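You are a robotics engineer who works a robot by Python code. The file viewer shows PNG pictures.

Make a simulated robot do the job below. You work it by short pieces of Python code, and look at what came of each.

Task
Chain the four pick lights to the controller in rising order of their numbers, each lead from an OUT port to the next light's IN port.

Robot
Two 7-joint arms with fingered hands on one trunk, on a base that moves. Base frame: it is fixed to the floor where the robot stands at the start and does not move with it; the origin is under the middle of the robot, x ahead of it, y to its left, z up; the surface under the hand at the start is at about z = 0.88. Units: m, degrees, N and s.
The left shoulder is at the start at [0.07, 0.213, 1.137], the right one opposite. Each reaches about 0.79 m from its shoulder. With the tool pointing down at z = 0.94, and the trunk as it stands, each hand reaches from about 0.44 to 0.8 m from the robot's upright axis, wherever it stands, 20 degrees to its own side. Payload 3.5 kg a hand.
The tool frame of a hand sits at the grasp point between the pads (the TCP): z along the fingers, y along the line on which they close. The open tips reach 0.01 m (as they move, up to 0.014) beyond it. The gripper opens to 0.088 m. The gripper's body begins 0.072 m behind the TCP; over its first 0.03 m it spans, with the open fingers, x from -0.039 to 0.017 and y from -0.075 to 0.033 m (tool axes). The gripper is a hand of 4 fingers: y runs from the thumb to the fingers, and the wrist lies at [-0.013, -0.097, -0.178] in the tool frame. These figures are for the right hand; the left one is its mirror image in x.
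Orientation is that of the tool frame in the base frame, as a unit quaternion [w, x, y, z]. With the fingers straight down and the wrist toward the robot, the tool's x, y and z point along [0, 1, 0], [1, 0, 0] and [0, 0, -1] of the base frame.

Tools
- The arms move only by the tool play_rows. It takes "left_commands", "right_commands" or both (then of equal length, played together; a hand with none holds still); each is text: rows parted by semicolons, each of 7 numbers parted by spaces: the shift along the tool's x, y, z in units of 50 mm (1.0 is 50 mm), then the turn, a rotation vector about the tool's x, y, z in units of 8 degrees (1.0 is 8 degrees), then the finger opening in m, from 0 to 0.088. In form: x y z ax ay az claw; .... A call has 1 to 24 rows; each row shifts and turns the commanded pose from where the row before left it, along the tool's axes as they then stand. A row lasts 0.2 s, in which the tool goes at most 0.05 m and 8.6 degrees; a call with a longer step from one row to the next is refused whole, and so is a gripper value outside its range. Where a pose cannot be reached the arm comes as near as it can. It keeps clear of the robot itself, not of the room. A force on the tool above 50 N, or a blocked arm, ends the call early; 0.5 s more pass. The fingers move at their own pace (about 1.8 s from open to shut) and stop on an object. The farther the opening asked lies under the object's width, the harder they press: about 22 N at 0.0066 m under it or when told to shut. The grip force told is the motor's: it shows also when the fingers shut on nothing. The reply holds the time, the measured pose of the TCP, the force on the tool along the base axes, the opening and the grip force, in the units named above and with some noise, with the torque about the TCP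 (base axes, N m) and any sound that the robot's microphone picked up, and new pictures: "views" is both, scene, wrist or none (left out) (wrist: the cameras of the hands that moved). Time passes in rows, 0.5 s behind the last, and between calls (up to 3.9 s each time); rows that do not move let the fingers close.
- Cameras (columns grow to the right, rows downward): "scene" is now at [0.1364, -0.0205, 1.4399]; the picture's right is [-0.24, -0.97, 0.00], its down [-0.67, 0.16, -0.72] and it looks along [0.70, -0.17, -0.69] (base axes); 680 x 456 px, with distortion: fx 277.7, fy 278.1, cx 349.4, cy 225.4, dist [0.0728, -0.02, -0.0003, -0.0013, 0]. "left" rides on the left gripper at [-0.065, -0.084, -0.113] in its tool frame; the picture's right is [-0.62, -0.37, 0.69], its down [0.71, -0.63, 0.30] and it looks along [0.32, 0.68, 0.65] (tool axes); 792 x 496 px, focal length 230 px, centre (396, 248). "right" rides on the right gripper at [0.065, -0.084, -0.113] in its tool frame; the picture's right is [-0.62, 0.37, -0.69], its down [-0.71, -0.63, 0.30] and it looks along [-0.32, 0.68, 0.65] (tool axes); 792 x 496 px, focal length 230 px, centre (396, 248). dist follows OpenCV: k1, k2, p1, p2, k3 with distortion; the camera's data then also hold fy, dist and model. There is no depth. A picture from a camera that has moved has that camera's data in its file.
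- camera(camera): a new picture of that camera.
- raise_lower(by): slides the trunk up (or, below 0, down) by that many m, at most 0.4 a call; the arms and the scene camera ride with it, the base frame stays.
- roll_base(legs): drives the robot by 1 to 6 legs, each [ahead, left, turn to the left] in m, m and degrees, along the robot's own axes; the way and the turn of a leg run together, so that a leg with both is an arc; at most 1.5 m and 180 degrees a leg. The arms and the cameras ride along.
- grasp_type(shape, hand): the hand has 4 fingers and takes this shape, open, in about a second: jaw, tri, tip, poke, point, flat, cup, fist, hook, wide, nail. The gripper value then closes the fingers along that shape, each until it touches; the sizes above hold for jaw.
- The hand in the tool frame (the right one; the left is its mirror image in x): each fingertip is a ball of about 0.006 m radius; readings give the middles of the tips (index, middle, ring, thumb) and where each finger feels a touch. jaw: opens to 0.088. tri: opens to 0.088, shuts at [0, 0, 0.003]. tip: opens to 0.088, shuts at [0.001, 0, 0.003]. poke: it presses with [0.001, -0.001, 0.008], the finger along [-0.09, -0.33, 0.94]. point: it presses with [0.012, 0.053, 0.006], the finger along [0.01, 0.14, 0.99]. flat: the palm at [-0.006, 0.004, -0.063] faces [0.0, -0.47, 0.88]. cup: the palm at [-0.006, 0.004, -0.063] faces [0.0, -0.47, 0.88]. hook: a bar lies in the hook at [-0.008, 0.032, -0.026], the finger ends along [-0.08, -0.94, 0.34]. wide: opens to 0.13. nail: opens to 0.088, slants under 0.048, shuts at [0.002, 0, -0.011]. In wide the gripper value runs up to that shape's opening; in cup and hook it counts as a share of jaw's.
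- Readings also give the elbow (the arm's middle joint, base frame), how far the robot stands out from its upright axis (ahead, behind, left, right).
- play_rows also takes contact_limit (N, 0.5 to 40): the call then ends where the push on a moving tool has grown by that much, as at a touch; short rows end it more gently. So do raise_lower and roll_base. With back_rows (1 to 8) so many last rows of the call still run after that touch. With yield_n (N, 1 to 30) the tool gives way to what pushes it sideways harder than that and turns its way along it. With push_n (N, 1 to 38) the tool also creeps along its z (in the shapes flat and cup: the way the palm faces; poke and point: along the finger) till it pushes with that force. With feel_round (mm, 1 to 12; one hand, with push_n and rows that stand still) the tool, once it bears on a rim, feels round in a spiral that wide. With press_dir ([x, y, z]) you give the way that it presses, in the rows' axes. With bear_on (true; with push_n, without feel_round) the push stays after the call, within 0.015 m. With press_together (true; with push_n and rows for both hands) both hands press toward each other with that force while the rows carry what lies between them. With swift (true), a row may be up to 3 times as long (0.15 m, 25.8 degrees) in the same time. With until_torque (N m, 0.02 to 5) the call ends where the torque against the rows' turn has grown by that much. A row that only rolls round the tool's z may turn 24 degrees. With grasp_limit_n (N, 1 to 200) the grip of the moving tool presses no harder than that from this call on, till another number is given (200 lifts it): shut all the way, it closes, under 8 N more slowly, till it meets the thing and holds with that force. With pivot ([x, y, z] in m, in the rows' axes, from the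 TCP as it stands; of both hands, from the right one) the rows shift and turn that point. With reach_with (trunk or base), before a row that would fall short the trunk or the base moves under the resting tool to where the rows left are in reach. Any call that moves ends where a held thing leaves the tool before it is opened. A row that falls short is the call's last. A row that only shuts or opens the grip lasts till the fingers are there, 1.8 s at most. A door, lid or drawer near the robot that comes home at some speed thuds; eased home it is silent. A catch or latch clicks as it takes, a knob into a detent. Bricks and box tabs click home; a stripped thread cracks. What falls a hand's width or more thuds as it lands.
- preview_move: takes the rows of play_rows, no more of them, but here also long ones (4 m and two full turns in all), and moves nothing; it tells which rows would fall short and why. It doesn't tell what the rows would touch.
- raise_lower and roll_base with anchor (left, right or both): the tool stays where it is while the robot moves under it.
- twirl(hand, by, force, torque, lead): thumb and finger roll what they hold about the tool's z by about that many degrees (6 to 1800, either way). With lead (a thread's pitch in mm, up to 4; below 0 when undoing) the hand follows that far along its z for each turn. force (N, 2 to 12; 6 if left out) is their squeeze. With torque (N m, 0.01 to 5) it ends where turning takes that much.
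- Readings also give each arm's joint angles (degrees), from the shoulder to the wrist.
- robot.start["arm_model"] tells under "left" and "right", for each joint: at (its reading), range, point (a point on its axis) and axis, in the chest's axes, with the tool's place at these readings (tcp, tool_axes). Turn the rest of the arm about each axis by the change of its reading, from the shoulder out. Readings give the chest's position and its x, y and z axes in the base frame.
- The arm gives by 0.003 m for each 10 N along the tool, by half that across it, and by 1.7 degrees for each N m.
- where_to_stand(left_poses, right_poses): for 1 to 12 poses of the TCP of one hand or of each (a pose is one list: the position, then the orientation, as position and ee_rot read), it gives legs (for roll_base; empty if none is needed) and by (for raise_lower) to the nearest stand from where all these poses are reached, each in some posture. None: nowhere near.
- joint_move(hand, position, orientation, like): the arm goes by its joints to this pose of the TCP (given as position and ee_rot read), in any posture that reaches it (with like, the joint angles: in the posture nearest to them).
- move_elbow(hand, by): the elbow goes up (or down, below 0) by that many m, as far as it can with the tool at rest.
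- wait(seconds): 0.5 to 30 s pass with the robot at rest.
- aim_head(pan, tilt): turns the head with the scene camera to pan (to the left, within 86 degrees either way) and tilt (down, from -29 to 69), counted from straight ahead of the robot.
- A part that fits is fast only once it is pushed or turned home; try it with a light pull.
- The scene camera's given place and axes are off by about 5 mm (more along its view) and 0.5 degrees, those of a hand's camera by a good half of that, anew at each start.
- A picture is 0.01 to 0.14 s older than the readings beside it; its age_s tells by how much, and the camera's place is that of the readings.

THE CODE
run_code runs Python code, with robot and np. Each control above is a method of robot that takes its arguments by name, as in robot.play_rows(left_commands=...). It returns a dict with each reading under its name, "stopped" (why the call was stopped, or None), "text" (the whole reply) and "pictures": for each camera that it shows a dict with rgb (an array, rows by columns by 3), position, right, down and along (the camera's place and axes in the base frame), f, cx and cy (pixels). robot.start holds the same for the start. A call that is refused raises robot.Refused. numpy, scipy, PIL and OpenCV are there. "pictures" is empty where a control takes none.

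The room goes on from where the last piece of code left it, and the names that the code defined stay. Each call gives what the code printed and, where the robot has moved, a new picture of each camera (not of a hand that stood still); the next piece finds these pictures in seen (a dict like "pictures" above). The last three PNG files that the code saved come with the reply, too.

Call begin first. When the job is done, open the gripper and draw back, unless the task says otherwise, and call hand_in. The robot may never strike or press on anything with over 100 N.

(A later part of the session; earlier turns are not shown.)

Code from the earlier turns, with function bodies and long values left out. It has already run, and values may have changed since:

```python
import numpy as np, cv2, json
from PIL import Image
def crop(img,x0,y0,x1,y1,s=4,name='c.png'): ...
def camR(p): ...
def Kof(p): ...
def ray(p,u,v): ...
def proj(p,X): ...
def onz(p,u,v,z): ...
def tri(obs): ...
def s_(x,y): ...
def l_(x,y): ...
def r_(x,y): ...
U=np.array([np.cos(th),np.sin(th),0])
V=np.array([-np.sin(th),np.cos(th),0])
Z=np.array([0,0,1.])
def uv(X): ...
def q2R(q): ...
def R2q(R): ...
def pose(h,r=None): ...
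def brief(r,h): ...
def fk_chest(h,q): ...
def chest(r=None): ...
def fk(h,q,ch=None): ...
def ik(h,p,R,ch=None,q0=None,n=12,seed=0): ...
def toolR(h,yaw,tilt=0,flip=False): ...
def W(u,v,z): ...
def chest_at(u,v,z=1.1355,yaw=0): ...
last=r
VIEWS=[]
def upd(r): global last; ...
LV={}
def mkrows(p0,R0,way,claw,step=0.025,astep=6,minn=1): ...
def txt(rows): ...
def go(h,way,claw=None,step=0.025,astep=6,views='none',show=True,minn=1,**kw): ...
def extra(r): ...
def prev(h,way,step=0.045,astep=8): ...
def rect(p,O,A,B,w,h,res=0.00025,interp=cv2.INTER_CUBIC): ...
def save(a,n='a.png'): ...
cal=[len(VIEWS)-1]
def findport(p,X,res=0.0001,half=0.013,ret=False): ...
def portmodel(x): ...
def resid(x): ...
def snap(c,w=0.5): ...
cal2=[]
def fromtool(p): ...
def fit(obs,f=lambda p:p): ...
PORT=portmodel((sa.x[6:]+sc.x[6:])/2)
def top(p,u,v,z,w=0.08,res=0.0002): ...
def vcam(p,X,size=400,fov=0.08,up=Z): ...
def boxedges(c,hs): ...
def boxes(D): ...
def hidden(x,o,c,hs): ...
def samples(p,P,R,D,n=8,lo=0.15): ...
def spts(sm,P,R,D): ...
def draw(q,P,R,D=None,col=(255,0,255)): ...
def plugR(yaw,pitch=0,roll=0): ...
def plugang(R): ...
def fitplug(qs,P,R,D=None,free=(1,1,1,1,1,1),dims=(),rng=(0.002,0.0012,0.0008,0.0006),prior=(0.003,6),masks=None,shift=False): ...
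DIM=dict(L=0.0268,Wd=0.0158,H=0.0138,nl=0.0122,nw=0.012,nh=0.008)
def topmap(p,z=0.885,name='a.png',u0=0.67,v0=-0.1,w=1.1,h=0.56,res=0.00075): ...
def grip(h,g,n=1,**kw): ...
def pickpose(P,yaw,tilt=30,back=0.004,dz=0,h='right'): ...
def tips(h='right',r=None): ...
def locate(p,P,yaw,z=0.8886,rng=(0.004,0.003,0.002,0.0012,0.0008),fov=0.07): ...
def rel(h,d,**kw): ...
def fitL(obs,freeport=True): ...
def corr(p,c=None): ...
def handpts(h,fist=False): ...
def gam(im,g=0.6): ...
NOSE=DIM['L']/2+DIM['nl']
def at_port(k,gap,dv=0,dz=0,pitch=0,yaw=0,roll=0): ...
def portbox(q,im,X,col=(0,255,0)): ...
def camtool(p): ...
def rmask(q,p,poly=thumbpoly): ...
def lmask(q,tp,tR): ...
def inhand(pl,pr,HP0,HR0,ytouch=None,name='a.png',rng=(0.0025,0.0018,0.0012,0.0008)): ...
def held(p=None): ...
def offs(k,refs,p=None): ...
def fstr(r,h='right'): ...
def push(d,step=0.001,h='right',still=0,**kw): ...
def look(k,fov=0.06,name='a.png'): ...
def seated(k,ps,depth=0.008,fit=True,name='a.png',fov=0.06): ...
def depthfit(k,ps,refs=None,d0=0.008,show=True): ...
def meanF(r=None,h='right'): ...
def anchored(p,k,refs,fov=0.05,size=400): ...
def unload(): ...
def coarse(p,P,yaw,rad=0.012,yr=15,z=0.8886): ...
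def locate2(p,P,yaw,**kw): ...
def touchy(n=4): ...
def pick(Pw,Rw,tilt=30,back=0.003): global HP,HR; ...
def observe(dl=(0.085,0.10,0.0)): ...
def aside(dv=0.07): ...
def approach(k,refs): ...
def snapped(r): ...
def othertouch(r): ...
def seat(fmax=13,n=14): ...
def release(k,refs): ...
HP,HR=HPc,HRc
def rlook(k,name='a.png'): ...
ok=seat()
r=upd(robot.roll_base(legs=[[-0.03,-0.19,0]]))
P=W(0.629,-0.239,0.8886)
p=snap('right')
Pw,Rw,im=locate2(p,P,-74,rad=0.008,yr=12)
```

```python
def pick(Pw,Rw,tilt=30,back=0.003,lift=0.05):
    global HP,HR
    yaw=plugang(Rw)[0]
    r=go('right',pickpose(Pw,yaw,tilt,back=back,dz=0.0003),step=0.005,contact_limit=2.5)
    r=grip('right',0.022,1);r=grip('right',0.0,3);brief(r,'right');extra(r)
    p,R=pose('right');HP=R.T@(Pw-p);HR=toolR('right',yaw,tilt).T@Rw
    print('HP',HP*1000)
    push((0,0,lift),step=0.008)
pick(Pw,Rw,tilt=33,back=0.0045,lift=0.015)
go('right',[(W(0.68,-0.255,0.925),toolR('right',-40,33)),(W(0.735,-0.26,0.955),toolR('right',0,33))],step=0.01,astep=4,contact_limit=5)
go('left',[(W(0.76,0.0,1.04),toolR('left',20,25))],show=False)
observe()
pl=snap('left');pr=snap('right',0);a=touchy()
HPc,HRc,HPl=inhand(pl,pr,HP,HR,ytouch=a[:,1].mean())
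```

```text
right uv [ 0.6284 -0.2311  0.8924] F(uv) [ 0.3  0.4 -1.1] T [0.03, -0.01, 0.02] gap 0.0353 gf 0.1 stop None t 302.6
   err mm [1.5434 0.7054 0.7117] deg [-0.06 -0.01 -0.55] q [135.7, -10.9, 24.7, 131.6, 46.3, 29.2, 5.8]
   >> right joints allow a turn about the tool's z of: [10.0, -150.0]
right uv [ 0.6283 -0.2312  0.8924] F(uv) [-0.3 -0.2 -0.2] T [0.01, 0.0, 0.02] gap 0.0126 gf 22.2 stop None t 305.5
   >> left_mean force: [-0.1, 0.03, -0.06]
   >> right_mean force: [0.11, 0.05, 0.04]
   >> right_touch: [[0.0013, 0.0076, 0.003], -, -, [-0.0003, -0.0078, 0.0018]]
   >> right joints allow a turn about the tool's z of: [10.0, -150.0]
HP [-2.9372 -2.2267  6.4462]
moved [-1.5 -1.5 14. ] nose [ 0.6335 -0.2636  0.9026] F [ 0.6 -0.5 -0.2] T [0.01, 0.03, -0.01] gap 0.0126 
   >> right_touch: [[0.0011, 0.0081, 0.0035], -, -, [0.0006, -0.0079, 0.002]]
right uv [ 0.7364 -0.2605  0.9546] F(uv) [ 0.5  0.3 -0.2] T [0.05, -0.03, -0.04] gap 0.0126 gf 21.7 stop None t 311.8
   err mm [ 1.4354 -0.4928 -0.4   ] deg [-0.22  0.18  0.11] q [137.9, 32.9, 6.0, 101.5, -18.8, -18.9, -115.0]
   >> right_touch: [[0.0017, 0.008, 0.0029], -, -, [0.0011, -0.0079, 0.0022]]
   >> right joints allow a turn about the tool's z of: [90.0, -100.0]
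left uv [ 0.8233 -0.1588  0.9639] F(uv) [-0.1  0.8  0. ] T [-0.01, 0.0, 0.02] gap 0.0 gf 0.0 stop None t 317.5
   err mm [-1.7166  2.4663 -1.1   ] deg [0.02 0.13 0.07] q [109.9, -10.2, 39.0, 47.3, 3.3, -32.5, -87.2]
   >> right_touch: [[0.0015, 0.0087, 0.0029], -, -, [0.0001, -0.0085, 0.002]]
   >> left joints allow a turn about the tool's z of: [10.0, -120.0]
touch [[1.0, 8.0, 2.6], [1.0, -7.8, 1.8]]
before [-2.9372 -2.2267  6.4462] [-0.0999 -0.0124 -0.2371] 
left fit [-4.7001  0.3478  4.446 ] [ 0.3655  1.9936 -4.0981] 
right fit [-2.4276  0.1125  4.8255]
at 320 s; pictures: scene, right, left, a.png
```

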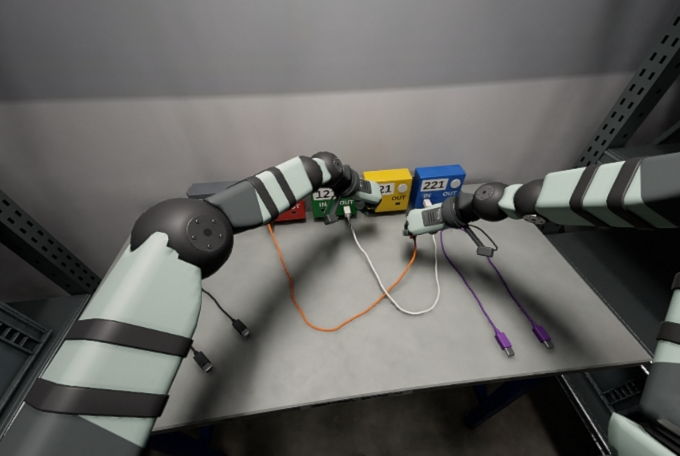

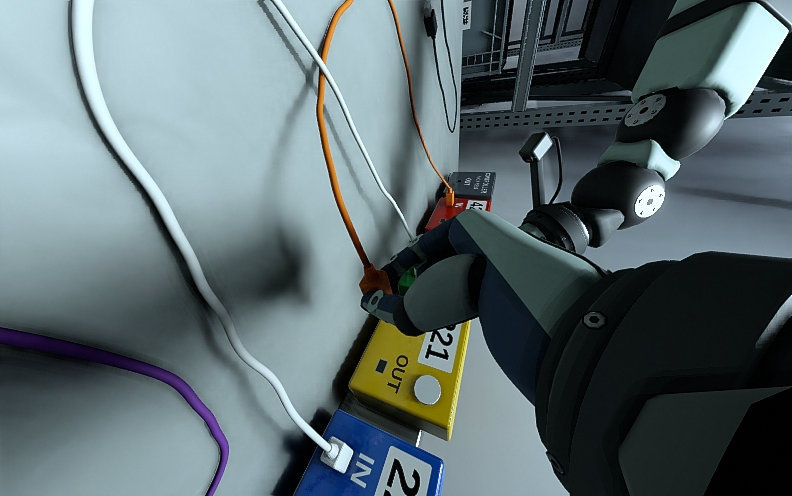

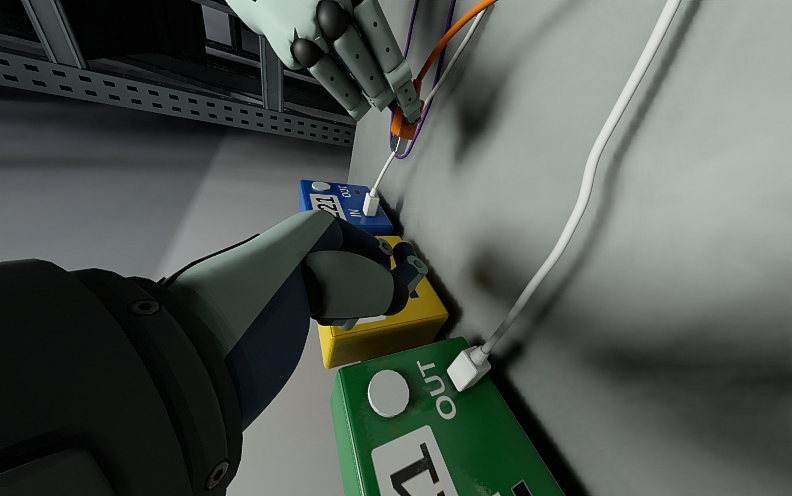

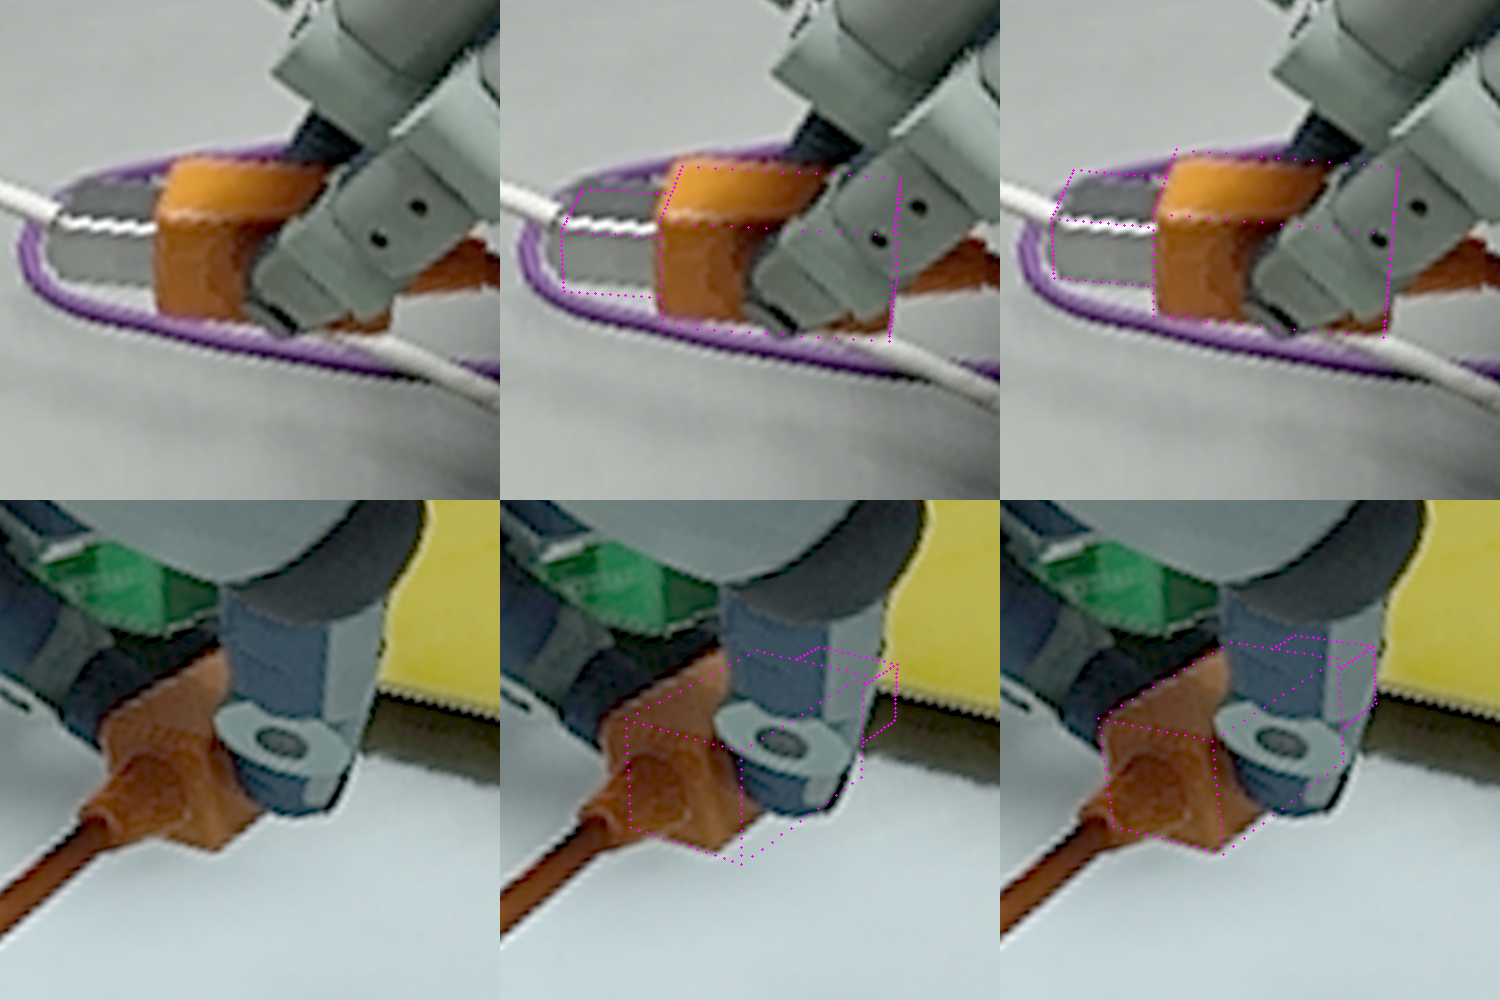

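```python
push((-0.005,0.01,0.02),step=0.01)
pl=snap('left');pr=snap('right',0);a=touchy()
HPc2,HRc2,HPl=inhand(pl,pr,HPc,HR,ytouch=a[:,1].mean())
```

```text
moved [-4.2  9.5 19. ] nose [ 0.7631 -0.2531  0.9711] F [ 0.6 -0.3 -0.2] T [0.02, -0.03, -0.03] gap 0.0125 
   >> right_touch: [[0.0016, 0.0077, 0.0025], -, -, [0.0014, -0.0078, 0.0021]]
touch [[0.8, 8.4, 2.9], [1.3, -7.7, 2.1]]
before [-2.4276  0.1125  4.8255] [-0.0689 -0.0468 -0.2447] 
left fit [-3.9549  0.7776  4.8231] [-0.3146  1.0896 -0.9783] 
right fit [-2.2564  0.3375  4.6958]
at 324 s; pictures: scene, right, a.png
```

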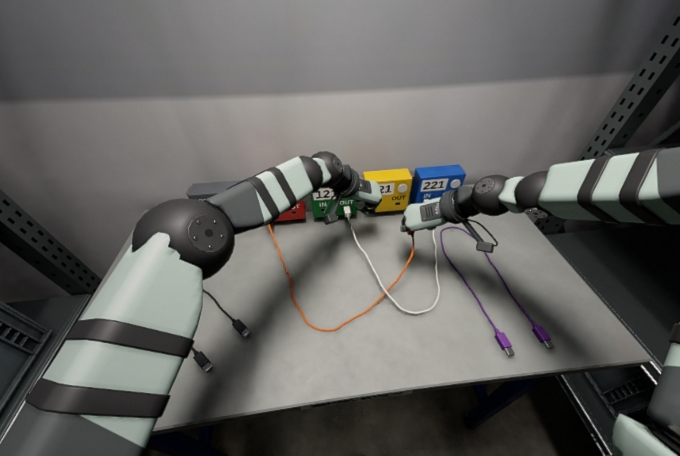

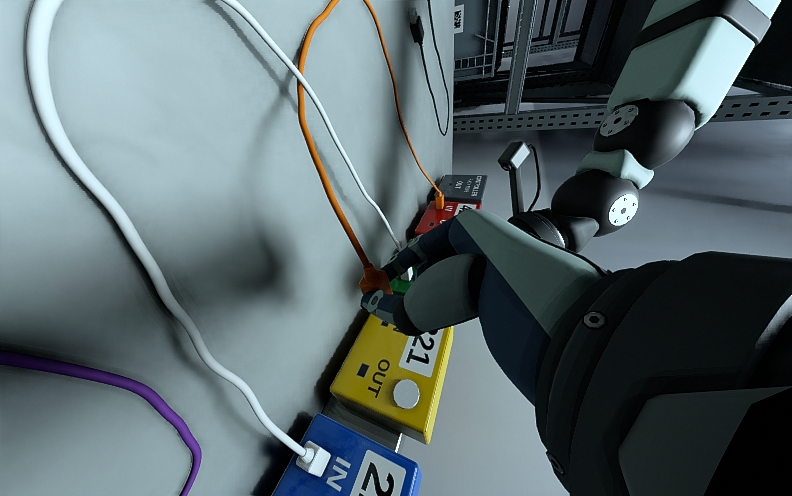

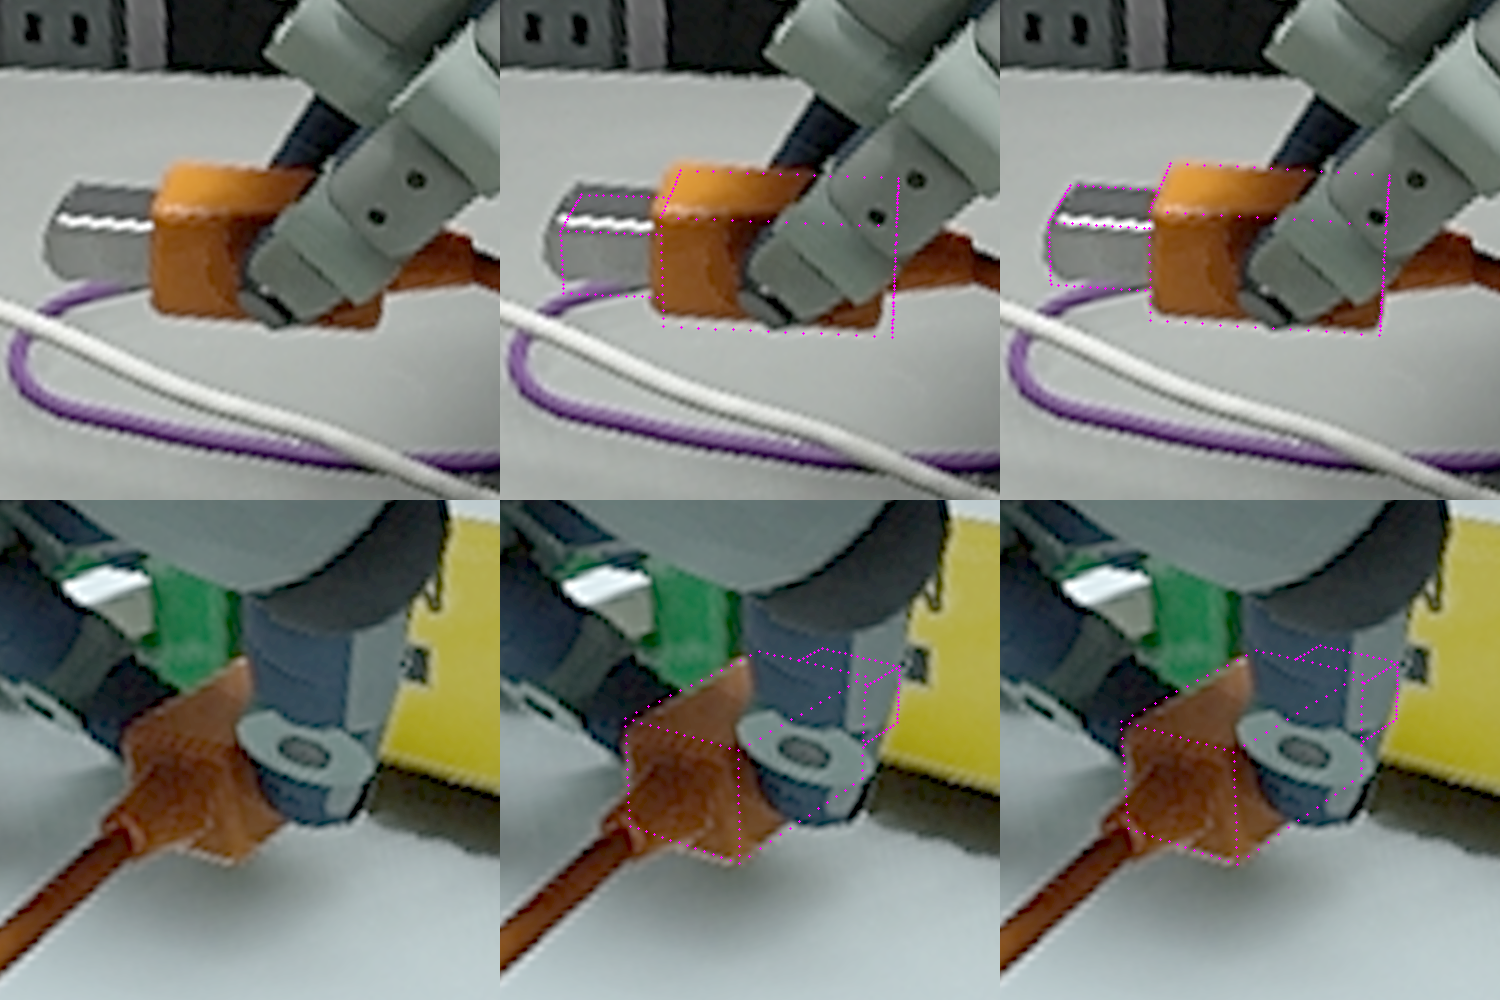

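```python
HP,HR=HPc2,HRc2
TPL={}
def feat(im): 
    g=np.sqrt(im.astype(np.float32)+4).sum(2);return cv2.GaussianBlur(g,(0,0),2)
def mktpl(name,view,k,dv,dz,w,h,res=0.0001):
    c=corr(view);X=findport(c,PORT[k])+dv*V+dz*Z
    im=rect(c,X,-V,-Z,w,h,res);TPL[name]=(PORT[k]+dv*V+dz*Z,w,h,feat(im),im);return im
def refshift(c,j,res=0.0001,m=0.005):
    if j in PORT: return findport(c,PORT[j])-PORT[j]
    X,w,h,t,_=TPL[j];im=rect(c,X,-V,-Z,w+2*m,h+2*m,res)
    sc=cv2.matchTemplate(feat(im),t,cv2.TM_CCOEFF_NORMED);y,x=np.unravel_index(sc.argmax(),sc.shape)
    print('   match',j,round(float(sc.max()),2))
    return -V*(x*res-m)-Z*(y*res-m)
def offs(k,refs,p=None):
    p=p or snap('right');c=corr(p)
    d=np.mean([refshift(c,j) for j in refs],0) if refs else np.zeros(3)
    P,R=held(p);e=uv(P+R[:,0]*NOSE-(PORT[k]+d))
    P2,R2=held();e2=uv(P2+R2[:,0]*NOSE-PORT[k])
    print('nose-port mm: picture',(e*1000).round(2),'reading',(e2*1000).round(2),'port shift',(uv(d)*1000).round(2),'ang',plugang(R).round(2));return e
def depthfit(k,ps,refs=None,d0=0.012):
    R=plugR(0);P=PORT[k]+(d0-NOSE)*U;qs=[]
    for p in ps:
        p=dict(p)
        if refs: p['sh']=-np.mean([refshift(corr(p),j) for j in refs],0)
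        qs.append(vcam(corr(p),PORT[k]-0.012*U,500,0.06))
    best=P;D=dict(DIM);D['nl']=0.001
    for rr in (0.003,0.002,0.0012,0.0008):
        best,R2,_=fitplug(qs,best,R,D=D,free=(1,1,1,0,0,0),rng=(rr,),prior=(0.003,2))
        if len(qs)==1:
            d=best-qs[0]['position'];d/=np.linalg.norm(d);e=uv(best-PORT[k]);du=uv(d);t=-(e[1]*du[1]+e[2]*du[2])/(du[1]**2+du[2]**2);best=best+d*t
    e=uv(best+NOSE*U-PORT[k])*1000;print(k,'nose depth, dv, dz (mm)',e.round(1))
    ims=[]
    for q in qs: q['rgb']=gam(q['rgb']);ims+=[q['rgb'],portbox(q,draw(q,best,R,D),PORT[k])]
    return np.hstack(ims)
ims=[mktpl('t221in',VIEWS[cal2[0]],'221in',0,0.02,0.026,0.02),mktpl('t121out',VIEWS[cal[1]],'121out',0,0.02,0.044,0.02),
     mktpl('t321out',VIEWS[cal[3]],'321out',0,0.02,0.044,0.02),mktpl('t221T',VIEWS[cal[5]],'221out',-0.0155,0.02,0.014,0.02)]
save(np.hstack(ims),'b.png')
c=corr(LV['right']);print(uv(refshift(c,'321out'))*1000,uv(refshift(c,'t321out'))*1000,uv(refshift(c,'t221in'))*1000)
aside(0.09)
e=approach('321out',['t221in'])
```

```text
match t321out 0.93
   match t221in 0.88
[-0.    1.05  0.05] [-0.  1.  0.] [-0.   1.   0.1]
right uv [ 0.8382 -0.2604  0.9313] F(uv) [ 0.5 -0.  -0.8] T [0.0, -0.01, -0.01] gap 0.0125 gf 22.0 stop None t 328.8
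   err mm [-0.061   1.4914 -0.339 ] deg [-0.03 -0.31  0.04] q [115.5, 27.8, 18.2, 67.0, -21.8, -33.0, -107.5]
   >> right_touch: [[0.0011, 0.0079, 0.003], -, -, [0.0006, -0.0084, 0.0022]]
   >> right joints allow a turn about the tool's z of: [200.0, -150.0]
   match t221in 0.85
nose-port mm: picture [-6.11 -0.07 -0.81] reading [-7.02  1.33 -0.38] port shift [-0.   0.5  0.9] ang [-0.04  0.36  0.1 ]
moved [0.3 1.5 0.1] nose [ 0.8685 -0.2586  0.9286] F [ 0.3 -0.6 -0.2] T [0.0, 0.0, 0.01] gap 0.0125 
   >> right_touch: [[0.0018, 0.008, 0.0028], -, -, [0.0016, -0.0081, 0.0008]]
   match t221in 0.81
nose-port mm: picture [-5.61  1.23 -0.1 ] reading [-6.61  2.9  -0.18] port shift [0.  0.2 1.3] ang [0.07 0.3  0.13]
moved [ 1.1 -1.8  0.9] nose [ 0.8698 -0.2604  0.9296] F [-0.3  0.8  0.4] T [0.02, -0.01, 0.0] gap 0.0125 
   >> right_touch: [[0.001, 0.0078, 0.0033], -, -, [0.0009, -0.008, 0.0021]]
   match t221in 0.86
nose-port mm: picture [-4.12 -0.2  -0.57] reading [-5.58  1.11  0.72] port shift [0.  0.6 0.2] ang [0.09 0.38 0.09]
at 332 s; pictures: scene, right, left, b.png
```

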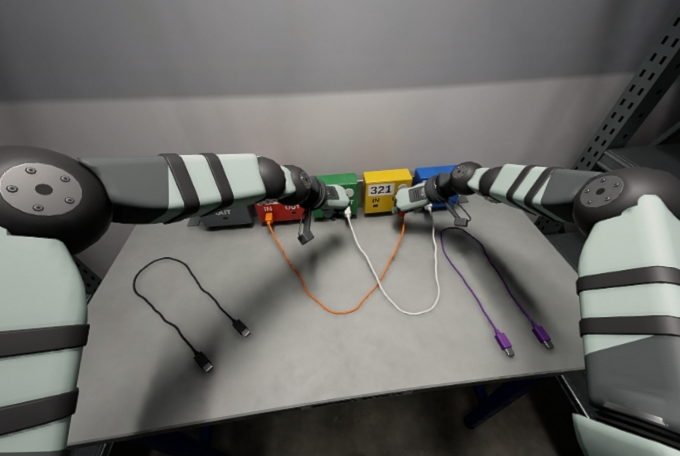

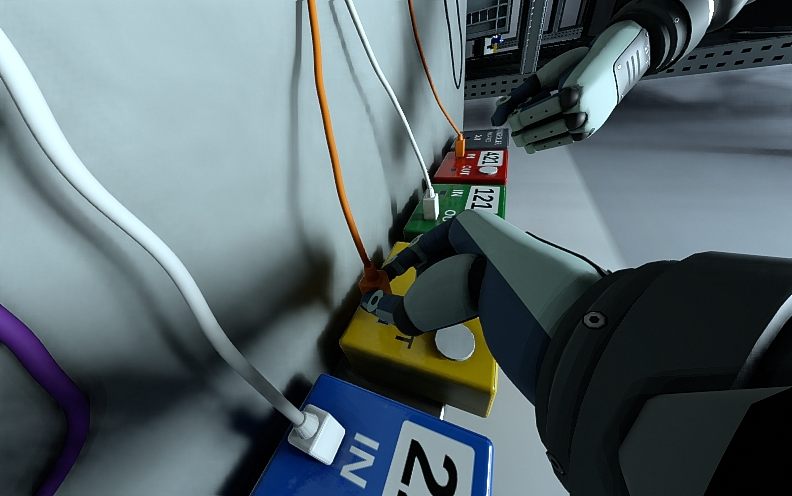

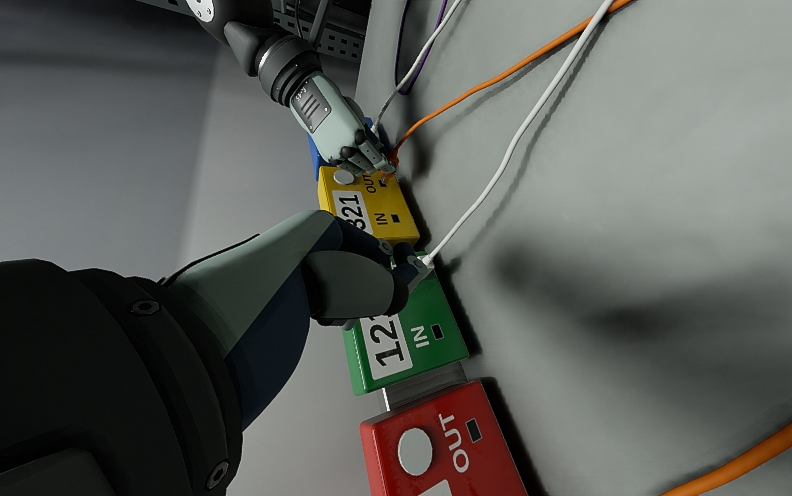

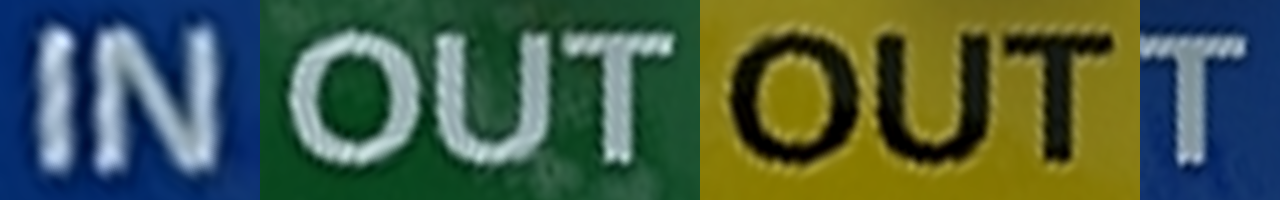

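```python
def enter(k,refs,e):
    r=push((-e[0]+0.009,0,0),step=0.001,contact_limit=4)
    for i in range(3):
        r=push((0.0015,0,0),step=0.002,still=3)
        if meanF()[0]<-5.5: break
    e=offs(k,refs);rlook(k);return e
e=enter('321out',['t221in'],e)
if e[0]>0.005:
    ok=seat();print(ok);e=offs('321out',['t221in'])
    if ok: release('321out',['t221in'])
```

```text
moved [ 9.  -0.9 -0.1] nose [ 0.8786 -0.2613  0.9295] F [-1.7  1.9  0.6] T [-0.02, -0.01, -0.03] gap 0.0126 stopped in row 12 (right hand): the force on the tool change
   >> right_touch: [[0.0013, 0.008, 0.0033], -, -, [0.0022, -0.0076, 0.0023]]
moved [-0.2  0.3  1.4] nose [ 0.8784 -0.261   0.9308] F [-3.9  1.2 -0.2] T [0.02, -0.02, 0.03] gap 0.0126 
   >> right_mean force: [-3.74, 1.76, -0.17]
   >> right_touch: [[0.0007, 0.0079, 0.0032], -, -, [0.0023, -0.0081, 0.0013]]
moved [ 2.4  0.6 -1.6] nose [ 0.8808 -0.2604  0.9292] F [-3.4  1.  -0.9] T [0.0, -0.01, 0.04] gap 0.0126 
   >> right_mean force: [-2.81, 1.38, 0.19]
   >> right_touch: [[0.0002, 0.008, 0.0029], -, -, [0.0019, -0.0085, 0.0014]]
moved [-0.1 -0.6  0.9] nose [ 0.8807 -0.2611  0.9301] F [-4.7  1.4 -0.1] T [0.01, 0.0, 0.0] gap 0.0126 
   >> right_mean force: [-4.38, 1.35, 0.07]
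   >> right_touch: [[0.0011, 0.0082, 0.0034], -, -, [0.0012, -0.008, 0.0019]]
   match t221in 0.9
nose-port mm: picture [7.38 0.16 0.14] reading [5.47 0.43 1.27] port shift [ 0.   0.2 -0.3] ang [0.15 0.09 0.05]
moved [ 0.9  0.8 -0.5] nose [ 0.8816 -0.2602  0.9296] F [-7.5  1.6  0.3] T [0.0, 0.02, 0.02] gap 0.0126 
   >> right_mean force: [-6.23, 2.38, 0.43]
   >> right_touch: [[0.0007, 0.0084, 0.0027], -, -, [0.0025, -0.008, 0.0016]]
moved [ 1.1 -0.8 -0.1] nose [ 0.8827 -0.2609  0.9294] F [-8.3  1.   0.9] T [0.0, 0.02, -0.01] gap 0.0126 
   >> right_mean force: [-8.25, 1.75, 0.62]
   >> right_touch: [[0.0007, 0.008, 0.0026], -, -, [0.0017, -0.0083, 0.0027]]
moved [ 1.9 -0.3  1.3] nose [ 0.8847 -0.2611  0.9307] F [-9.7  0.   0.6] T [0.0, 0.02, 0.06] gap 0.0124 
   >> right_mean force: [-9.83, 1.65, 0.8]
   >> right_touch: [[0.0013, 0.0078, 0.0031], -, -, [0.0014, -0.0083, 0.0021]]
moved [ 0.5  0.1 -0.8] nose [ 0.8851 -0.2611  0.9298] F [-12.2   1.    0.9] T [0.02, 0.08, 0.04] gap 0.0124 
   >> right_mean force: [-11.68, 1.65, 0.67]
   >> right_touch: [[0.0007, 0.0083, 0.0032], -, -, [0.0021, -0.0085, 0.001]]
moved [ 2.   0.1 -0.2] nose [ 0.8871 -0.2609  0.9297] F [-9.4 -0.6  0.6] T [-0.01, 0.01, 0.0] gap 0.0124 
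   >> right_mean force: [-8.74, 1.28, 0.38]
   >> right_touch: [[0.0015, 0.0087, 0.0028], -, -, [0.0011, -0.0081, 0.0018]]
   >> heard: snap
True
   match t221in 0.91
nose-port mm: picture [13.97 -0.03  0.11] reading [11.81  0.56  0.83] port shift [ 0.  -0.1  1. ] ang [0.22 0.13 0.16]
moved [-1.2  0.7  0.3] nose [ 0.8859 -0.2604  0.9302] F [-0.7  0.5 -0.2] T [0.03, 0.03, -0.03] gap 0.0121 
   >> right_mean force: [-0.68, 0.39, 0.18]
   >> right_touch: [[0.0009, 0.008, 0.0034], -, -, [0.0003, -0.008, 0.0018]]
right uv [ 0.8553 -0.2606  0.933 ] F(uv) [ 1.3  1.  -0.3] T [0.02, -0.05, -0.01] gap 0.0301 gf 0.0 stop None t 346.0
   >> left_mean force: [-0.04, 0.13, -0.08]
   >> right_mean force: [-0.18, -0.07, 0.05]
   >> right joints allow a turn about the tool's z of: [190.0, -50.0]
moved [-11.8  -1.4   1.8] nose [ 0.8735 -0.2615  0.9322] F [ 0.2 -1.5  0.9] T [0.01, -0.01, -0.01] gap 0.0294 
moved [-7.1 -1.1 35.5] nose [ 0.8664 -0.2626  0.9677] F [-0.3  0.6  0.4] T [0.0, 0.0, 0.03] gap 0.0294 
   match t221in 0.93
321out nose depth, dv, dz (mm) [12.2 -0.4 -0.3]
at 349 s; pictures: scene, right, a.png
```

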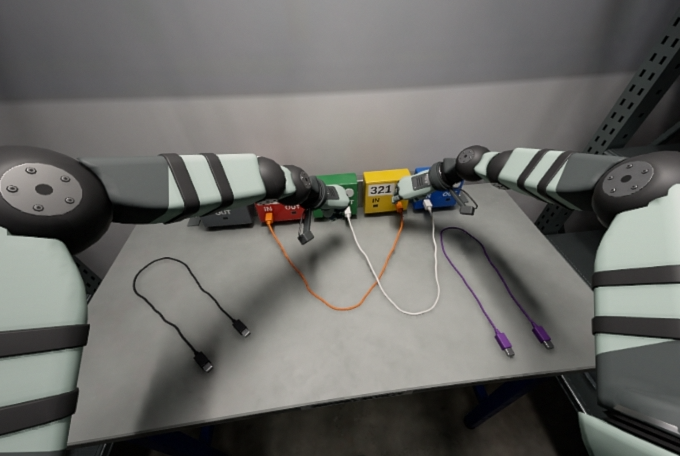

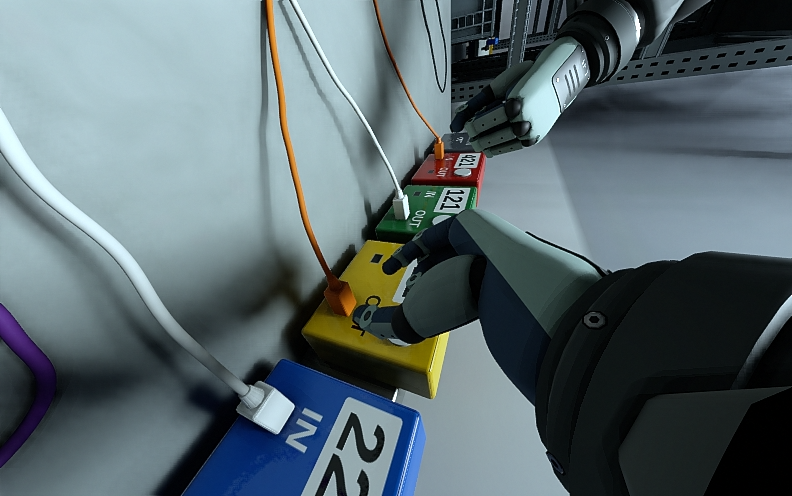

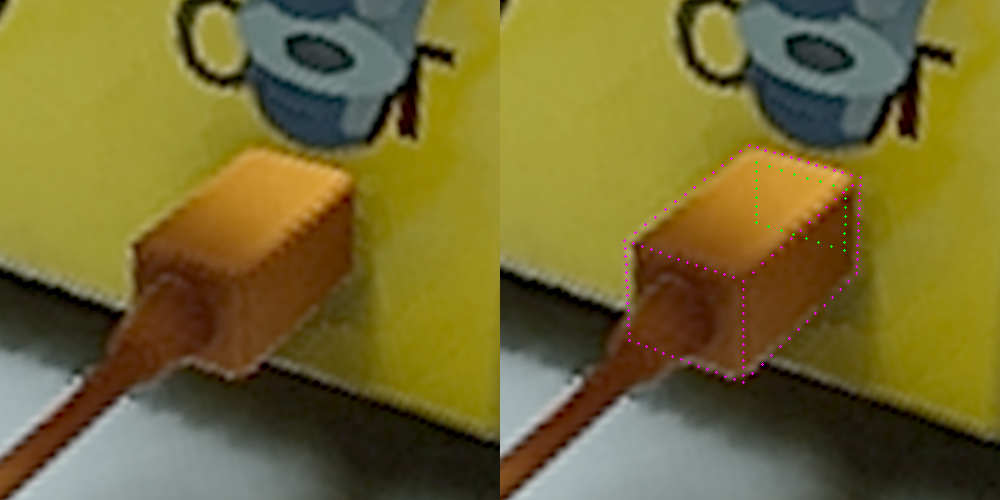

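```python
go('right',(W(0.74,-0.30,1.03),toolR('right',-30,25)),show=False)
go('left',(W(0.72,0.06,1.08),toolR('left',45,20)),show=False)
r=upd(robot.aim_head(pan=-50,tilt=30));sR=LV['scene']
Image.fromarray(gam(sR['rgb'],0.7)).resize((1360,912),Image.BICUBIC).save('a.png')
r=upd(robot.aim_head(pan=-10,tilt=48))
for (bu,bv,bz) in [(0.17,-0.05,1.135),(0.10,-0.05,1.135),(0.10,-0.05,1.25),(0.10,-0.15,1.25),(0.17,-0.05,1.25)]:
    for tilt in (10,32):
        s_=ik('right',W(0.505,-0.455,0.892),toolR('right',-178,tilt),chest_at(bu,bv,bz),q0=[125,0,20,90,60,-10,30],n=3)
        print(bu,bv,bz,tilt,s_[:1])
```

```text
0.17 -0.05 1.135 10 [(16.27058589873863, array([139.,  15.,  -0., 128.,  50.,  -7.,  66.]))]
0.17 -0.05 1.135 32 [(29.26760128336597, array([129.,   6.,  -2., 111.,  53., -31.,  48.]))]
0.1 -0.05 1.135 10 [(32.976243770884736, array([133.,  11.,   1., 111.,  49., -17.,  60.]))]
0.1 -0.05 1.135 32 [(25.208594396424264, array([121.,   2.,  -4.,  91.,  55., -41.,  39.]))]
0.1 -0.05 1.25 10 [(35.9903726094864, array([112.,  13.,   3., 101.,  47.,  -8.,  66.]))]
0.1 -0.05 1.25 32 [(27.274691359185343, array([102.,   4.,  -2.,  79.,  52., -36.,  45.]))]
0.1 -0.15 1.25 10 [(26.884234497801085, array([111.,   4.,  16., 103.,  55., -13.,  77.]))]
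0.1 -0.15 1.25 32 [(18.682859377686153, array([102.,  -4.,   9.,  81.,  60., -41.,  52.]))]
0.17 -0.05 1.25 10 [(26.87951254274512, array([115.,  16.,   2., 117.,  46.,   3.,  74.]))]
0.17 -0.05 1.25 32 [(31.434538635920006, array([108.,   8.,   1.,  99.,  50., -24.,  55.]))]
at 356 s; pictures: scene, right, left, a.png
```

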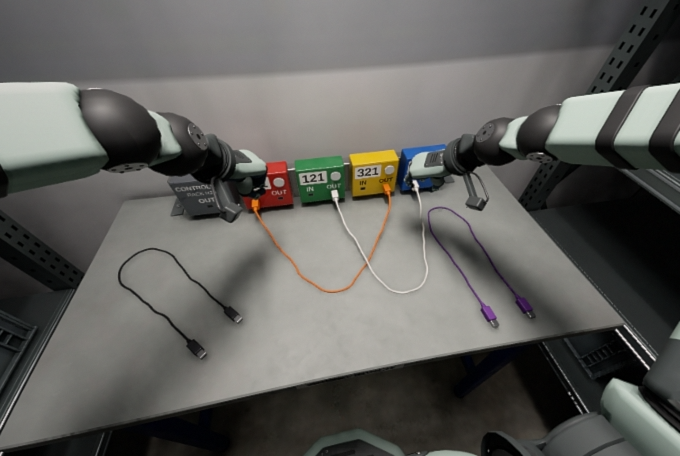

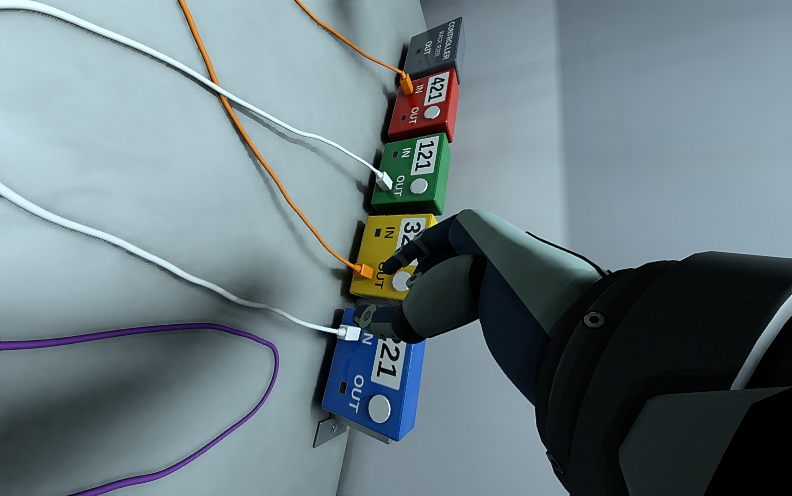

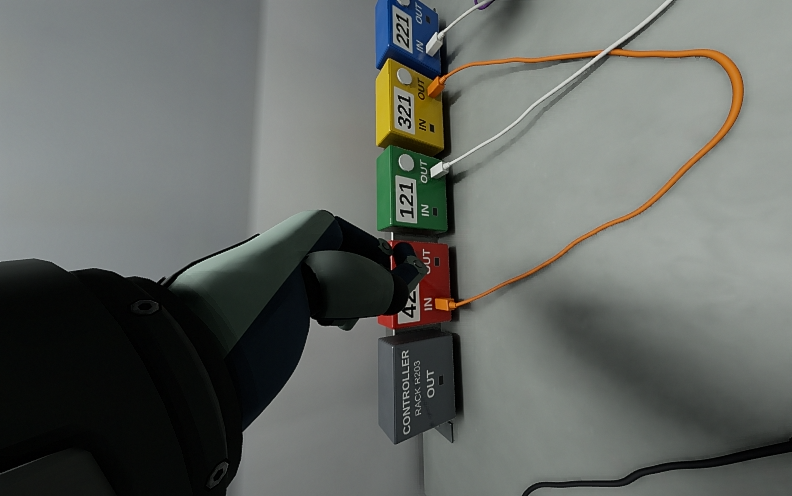

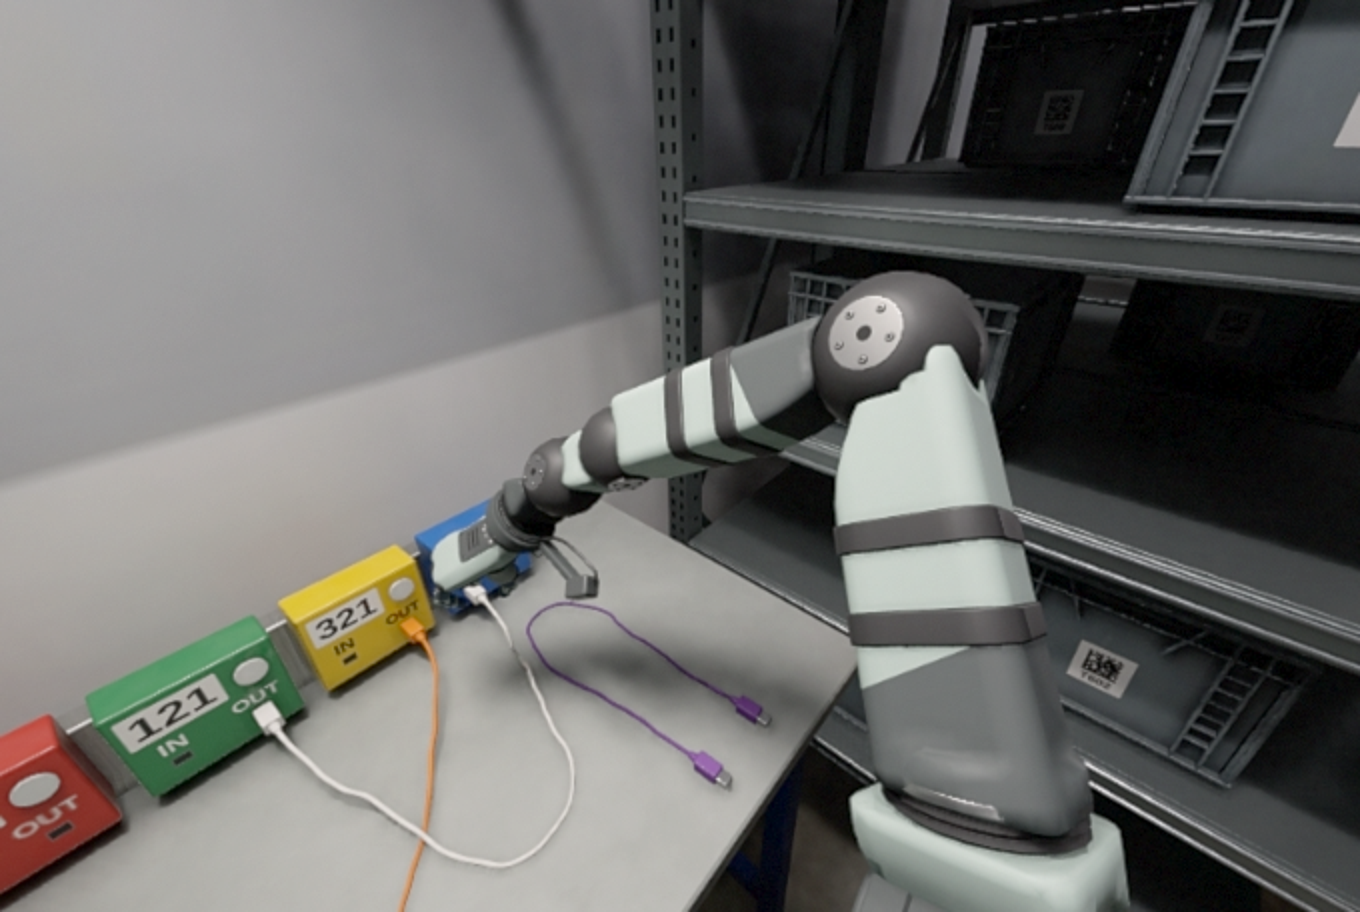

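```python
print('right shelf',uv(onz(sR,686/2,198/2,1.3805)),uv(onz(sR,1300/2,232/2,1.3805)),last['stands out'])
go('right',(W(0.64,-0.36,1.03),toolR('right',-10,10)),show=False)
r=upd(robot.roll_base(legs=[[-0.05,0.12,0]]));print(r['stopped'],uv(np.array(r['chest position'])),r['stands out']);extra(r)
P=W(0.50,-0.375,0.8886)
grip('right',0.036)
go('right',pickpose(P,0,0,back=0,dz=0.035),step=0.015);p=snap('right')
print(last['stands out'])
Pw,Rw,im=locate2(p,P,-178,rad=0.012,yr=12);save(gam(im))
```

```text
right shelf [ 0.7953 -0.6976  1.3805] [ 0.2388 -0.7843  1.3805] [0.598, 0.265, 0.375, 0.435]
None [0.1233 0.0719 1.1365] [0.574, 0.265, 0.377, 0.472]
right uv [ 0.5021 -0.3737  0.9268] F(uv) [-0.5  0.5 -0.8] T [-0.02, 0.01, 0.02] gap 0.0346 gf 0.0 stop None t 363.2
   err mm [1.5846 0.6032 0.2   ] deg [-0.23  0.01 -0.22] q [151.8, 47.4, -26.1, 89.5, -9.9, -66.9, -125.1]
   >> right joints allow a turn about the tool's z of: [350.0, -100.0]
[0.575, 0.265, 0.374, 0.604]
plug [ 0.4944 -0.3795  0.8886] [-176.2427   -0.        0.    ]
at 364 s; pictures: scene, right, left, a.png
```

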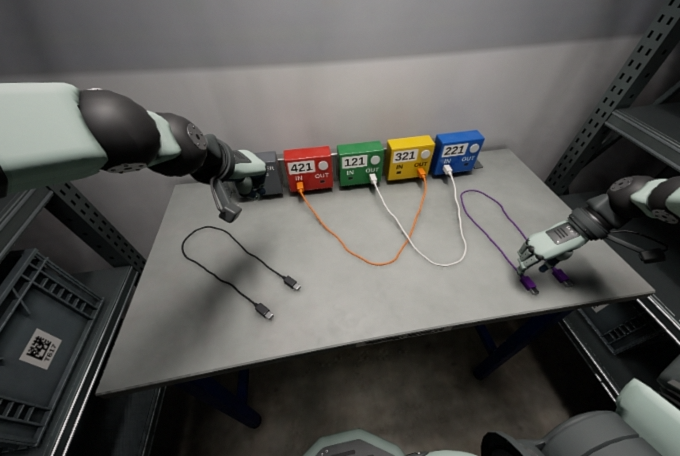

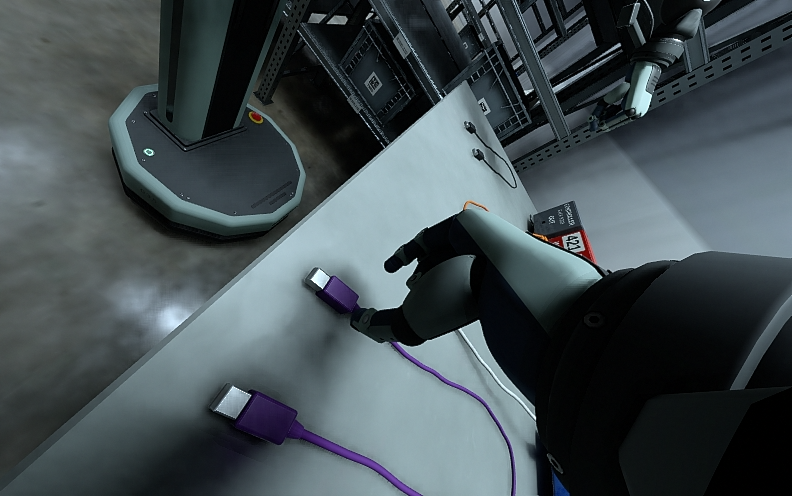

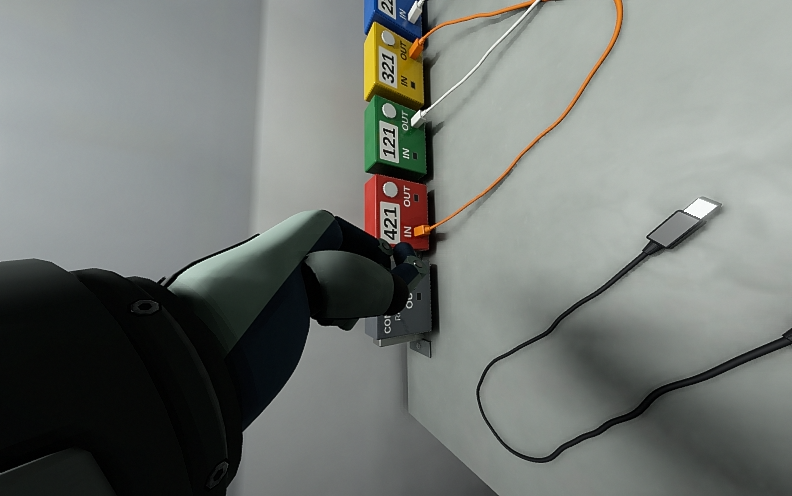

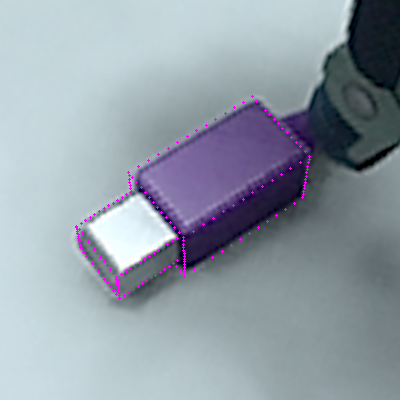

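```python
hy=plugang(Rw)[0]+180
go('right',pickpose(Pw,hy,0,back=0,dz=0.018),step=0.008,show=False)
r=go('right',pickpose(Pw,hy,0,back=0,dz=0.0003),step=0.005,contact_limit=2.5)
r=grip('right',0.022,1);r=grip('right',0.0,3);brief(r,'right');extra(r)
p,R=pose('right');HP=R.T@(Pw-p);HR=R.T@Rw
push((0,0,0.04),step=0.008)
way=[(W(0.485,-0.335,0.965),toolR('right',-45,0)),(W(0.49,-0.26,0.975),toolR('right',-90,0)),(W(0.50,-0.17,0.965),toolR('right',-120,0)),(W(0.515,-0.09,0.93),toolR('right',-140,0))]
prev('right',way)
```

```text
right uv [ 0.4948 -0.3783  0.8923] F(uv) [-0.5  0.1 -0.1] T [-0.02, -0.03, 0.04] gap 0.0346 gf 0.0 stop None t 366.1
   err mm [-0.0766  0.4245  0.4   ] deg [0.   0.11 0.04] q [144.5, 48.6, -25.1, 87.2, -12.5, -66.1, -129.6]
   >> right joints allow a turn about the tool's z of: [360.0, -90.0]
right uv [ 0.4947 -0.3789  0.8929] F(uv) [-0.4 -0.6 -0.2] T [0.0, -0.02, -0.01] gap 0.0105 gf 22.1 stop None t 368.6
   >> left_mean force: [0.03, 0.11, 0.03]
   >> right_mean force: [0.06, 0.01, 0.18]
   >> right_touch: [[0.0001, 0.0099, 0.0028], -, -, [0.0003, -0.0063, 0.0019]]
   >> right joints allow a turn about the tool's z of: [360.0, -90.0]
moved [-0.3 -0.  40.8] nose [ 0.4686 -0.3812  0.9294] F [ 0.8 -0.3 -0.1] T [0.0, 0.0, -0.01] gap 0.0105 
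   >> right_touch: [[-0.0005, 0.0101, 0.0039], -, -, [0.0, -0.006, 0.0014]]
right hand would fall short: row 14, 15, 16, 17, 18, 19, 20 (row 14: joint 4 at its end (1 is at the shoulder); short by 0.019 m and 6.0 degrees; another posture of the arm reaches the last pose; with reach_with the robot looks for a place from which the rows are in reach)
right fingertips at the last pose, as now bent (base frame): [[0.507, -0.162, 0.927], [0.493, -0.154, 0.979], [0.48, -0.16, 0.985], [0.495, -0.144, 0.928]]
at 370 s; pictures: scene, right
```

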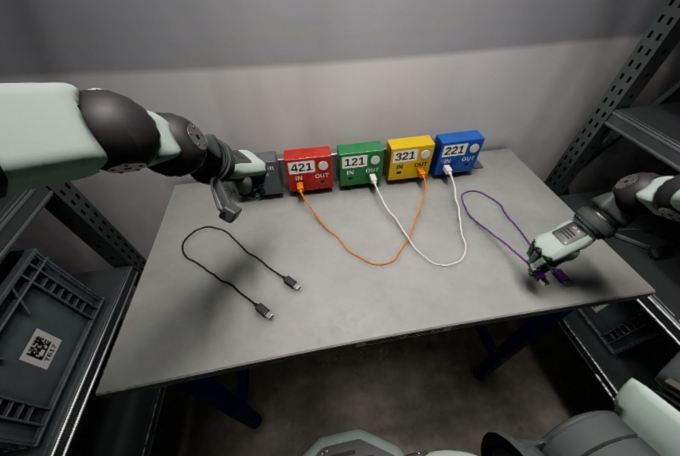

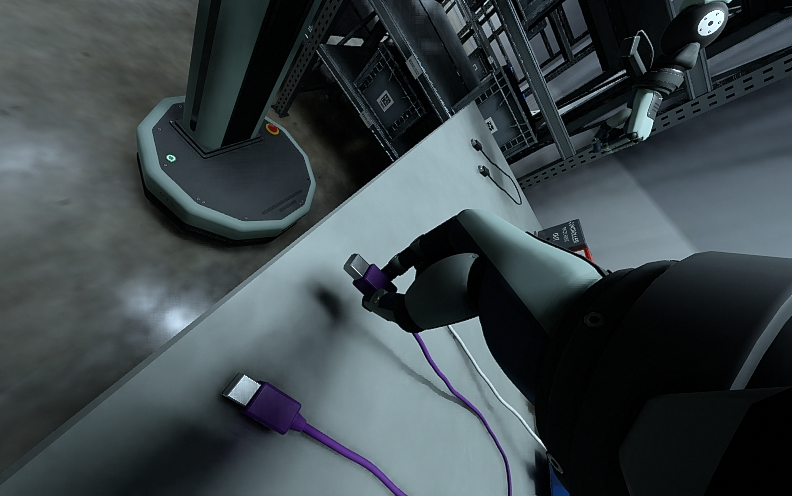

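```python
r=upd(robot.roll_base(legs=[[-0.09,0,0]],anchor='right'));brief(r,'right');extra(r);print(uv(np.array(r['chest position'])),r['stands out'],r['right_joint angles'])
prev('right',way)
```

```text
right uv [ 0.4949 -0.3789  0.9333] F(uv) [-0.4 -0.  -0.1] T [-0.02, 0.0, 0.01] gap 0.0105 gf 21.7 stop None t 372.6
   >> right_touch: [[-0.0001, 0.0102, 0.0024], -, -, [-0.0003, -0.0057, 0.0022]]
[0.0331 0.0699 1.1361] [0.574, 0.265, 0.374, 0.607] [130.2, 47.9, -3.8, 64.7, -12.0, -79.1, -118.8]
every row is in reach
right fingertips at the last pose, as now bent (base frame): [[0.506, -0.162, 0.927], [0.493, -0.154, 0.979], [0.479, -0.159, 0.985], [0.494, -0.144, 0.928]]
at 373 s; pictures: scene, left
```

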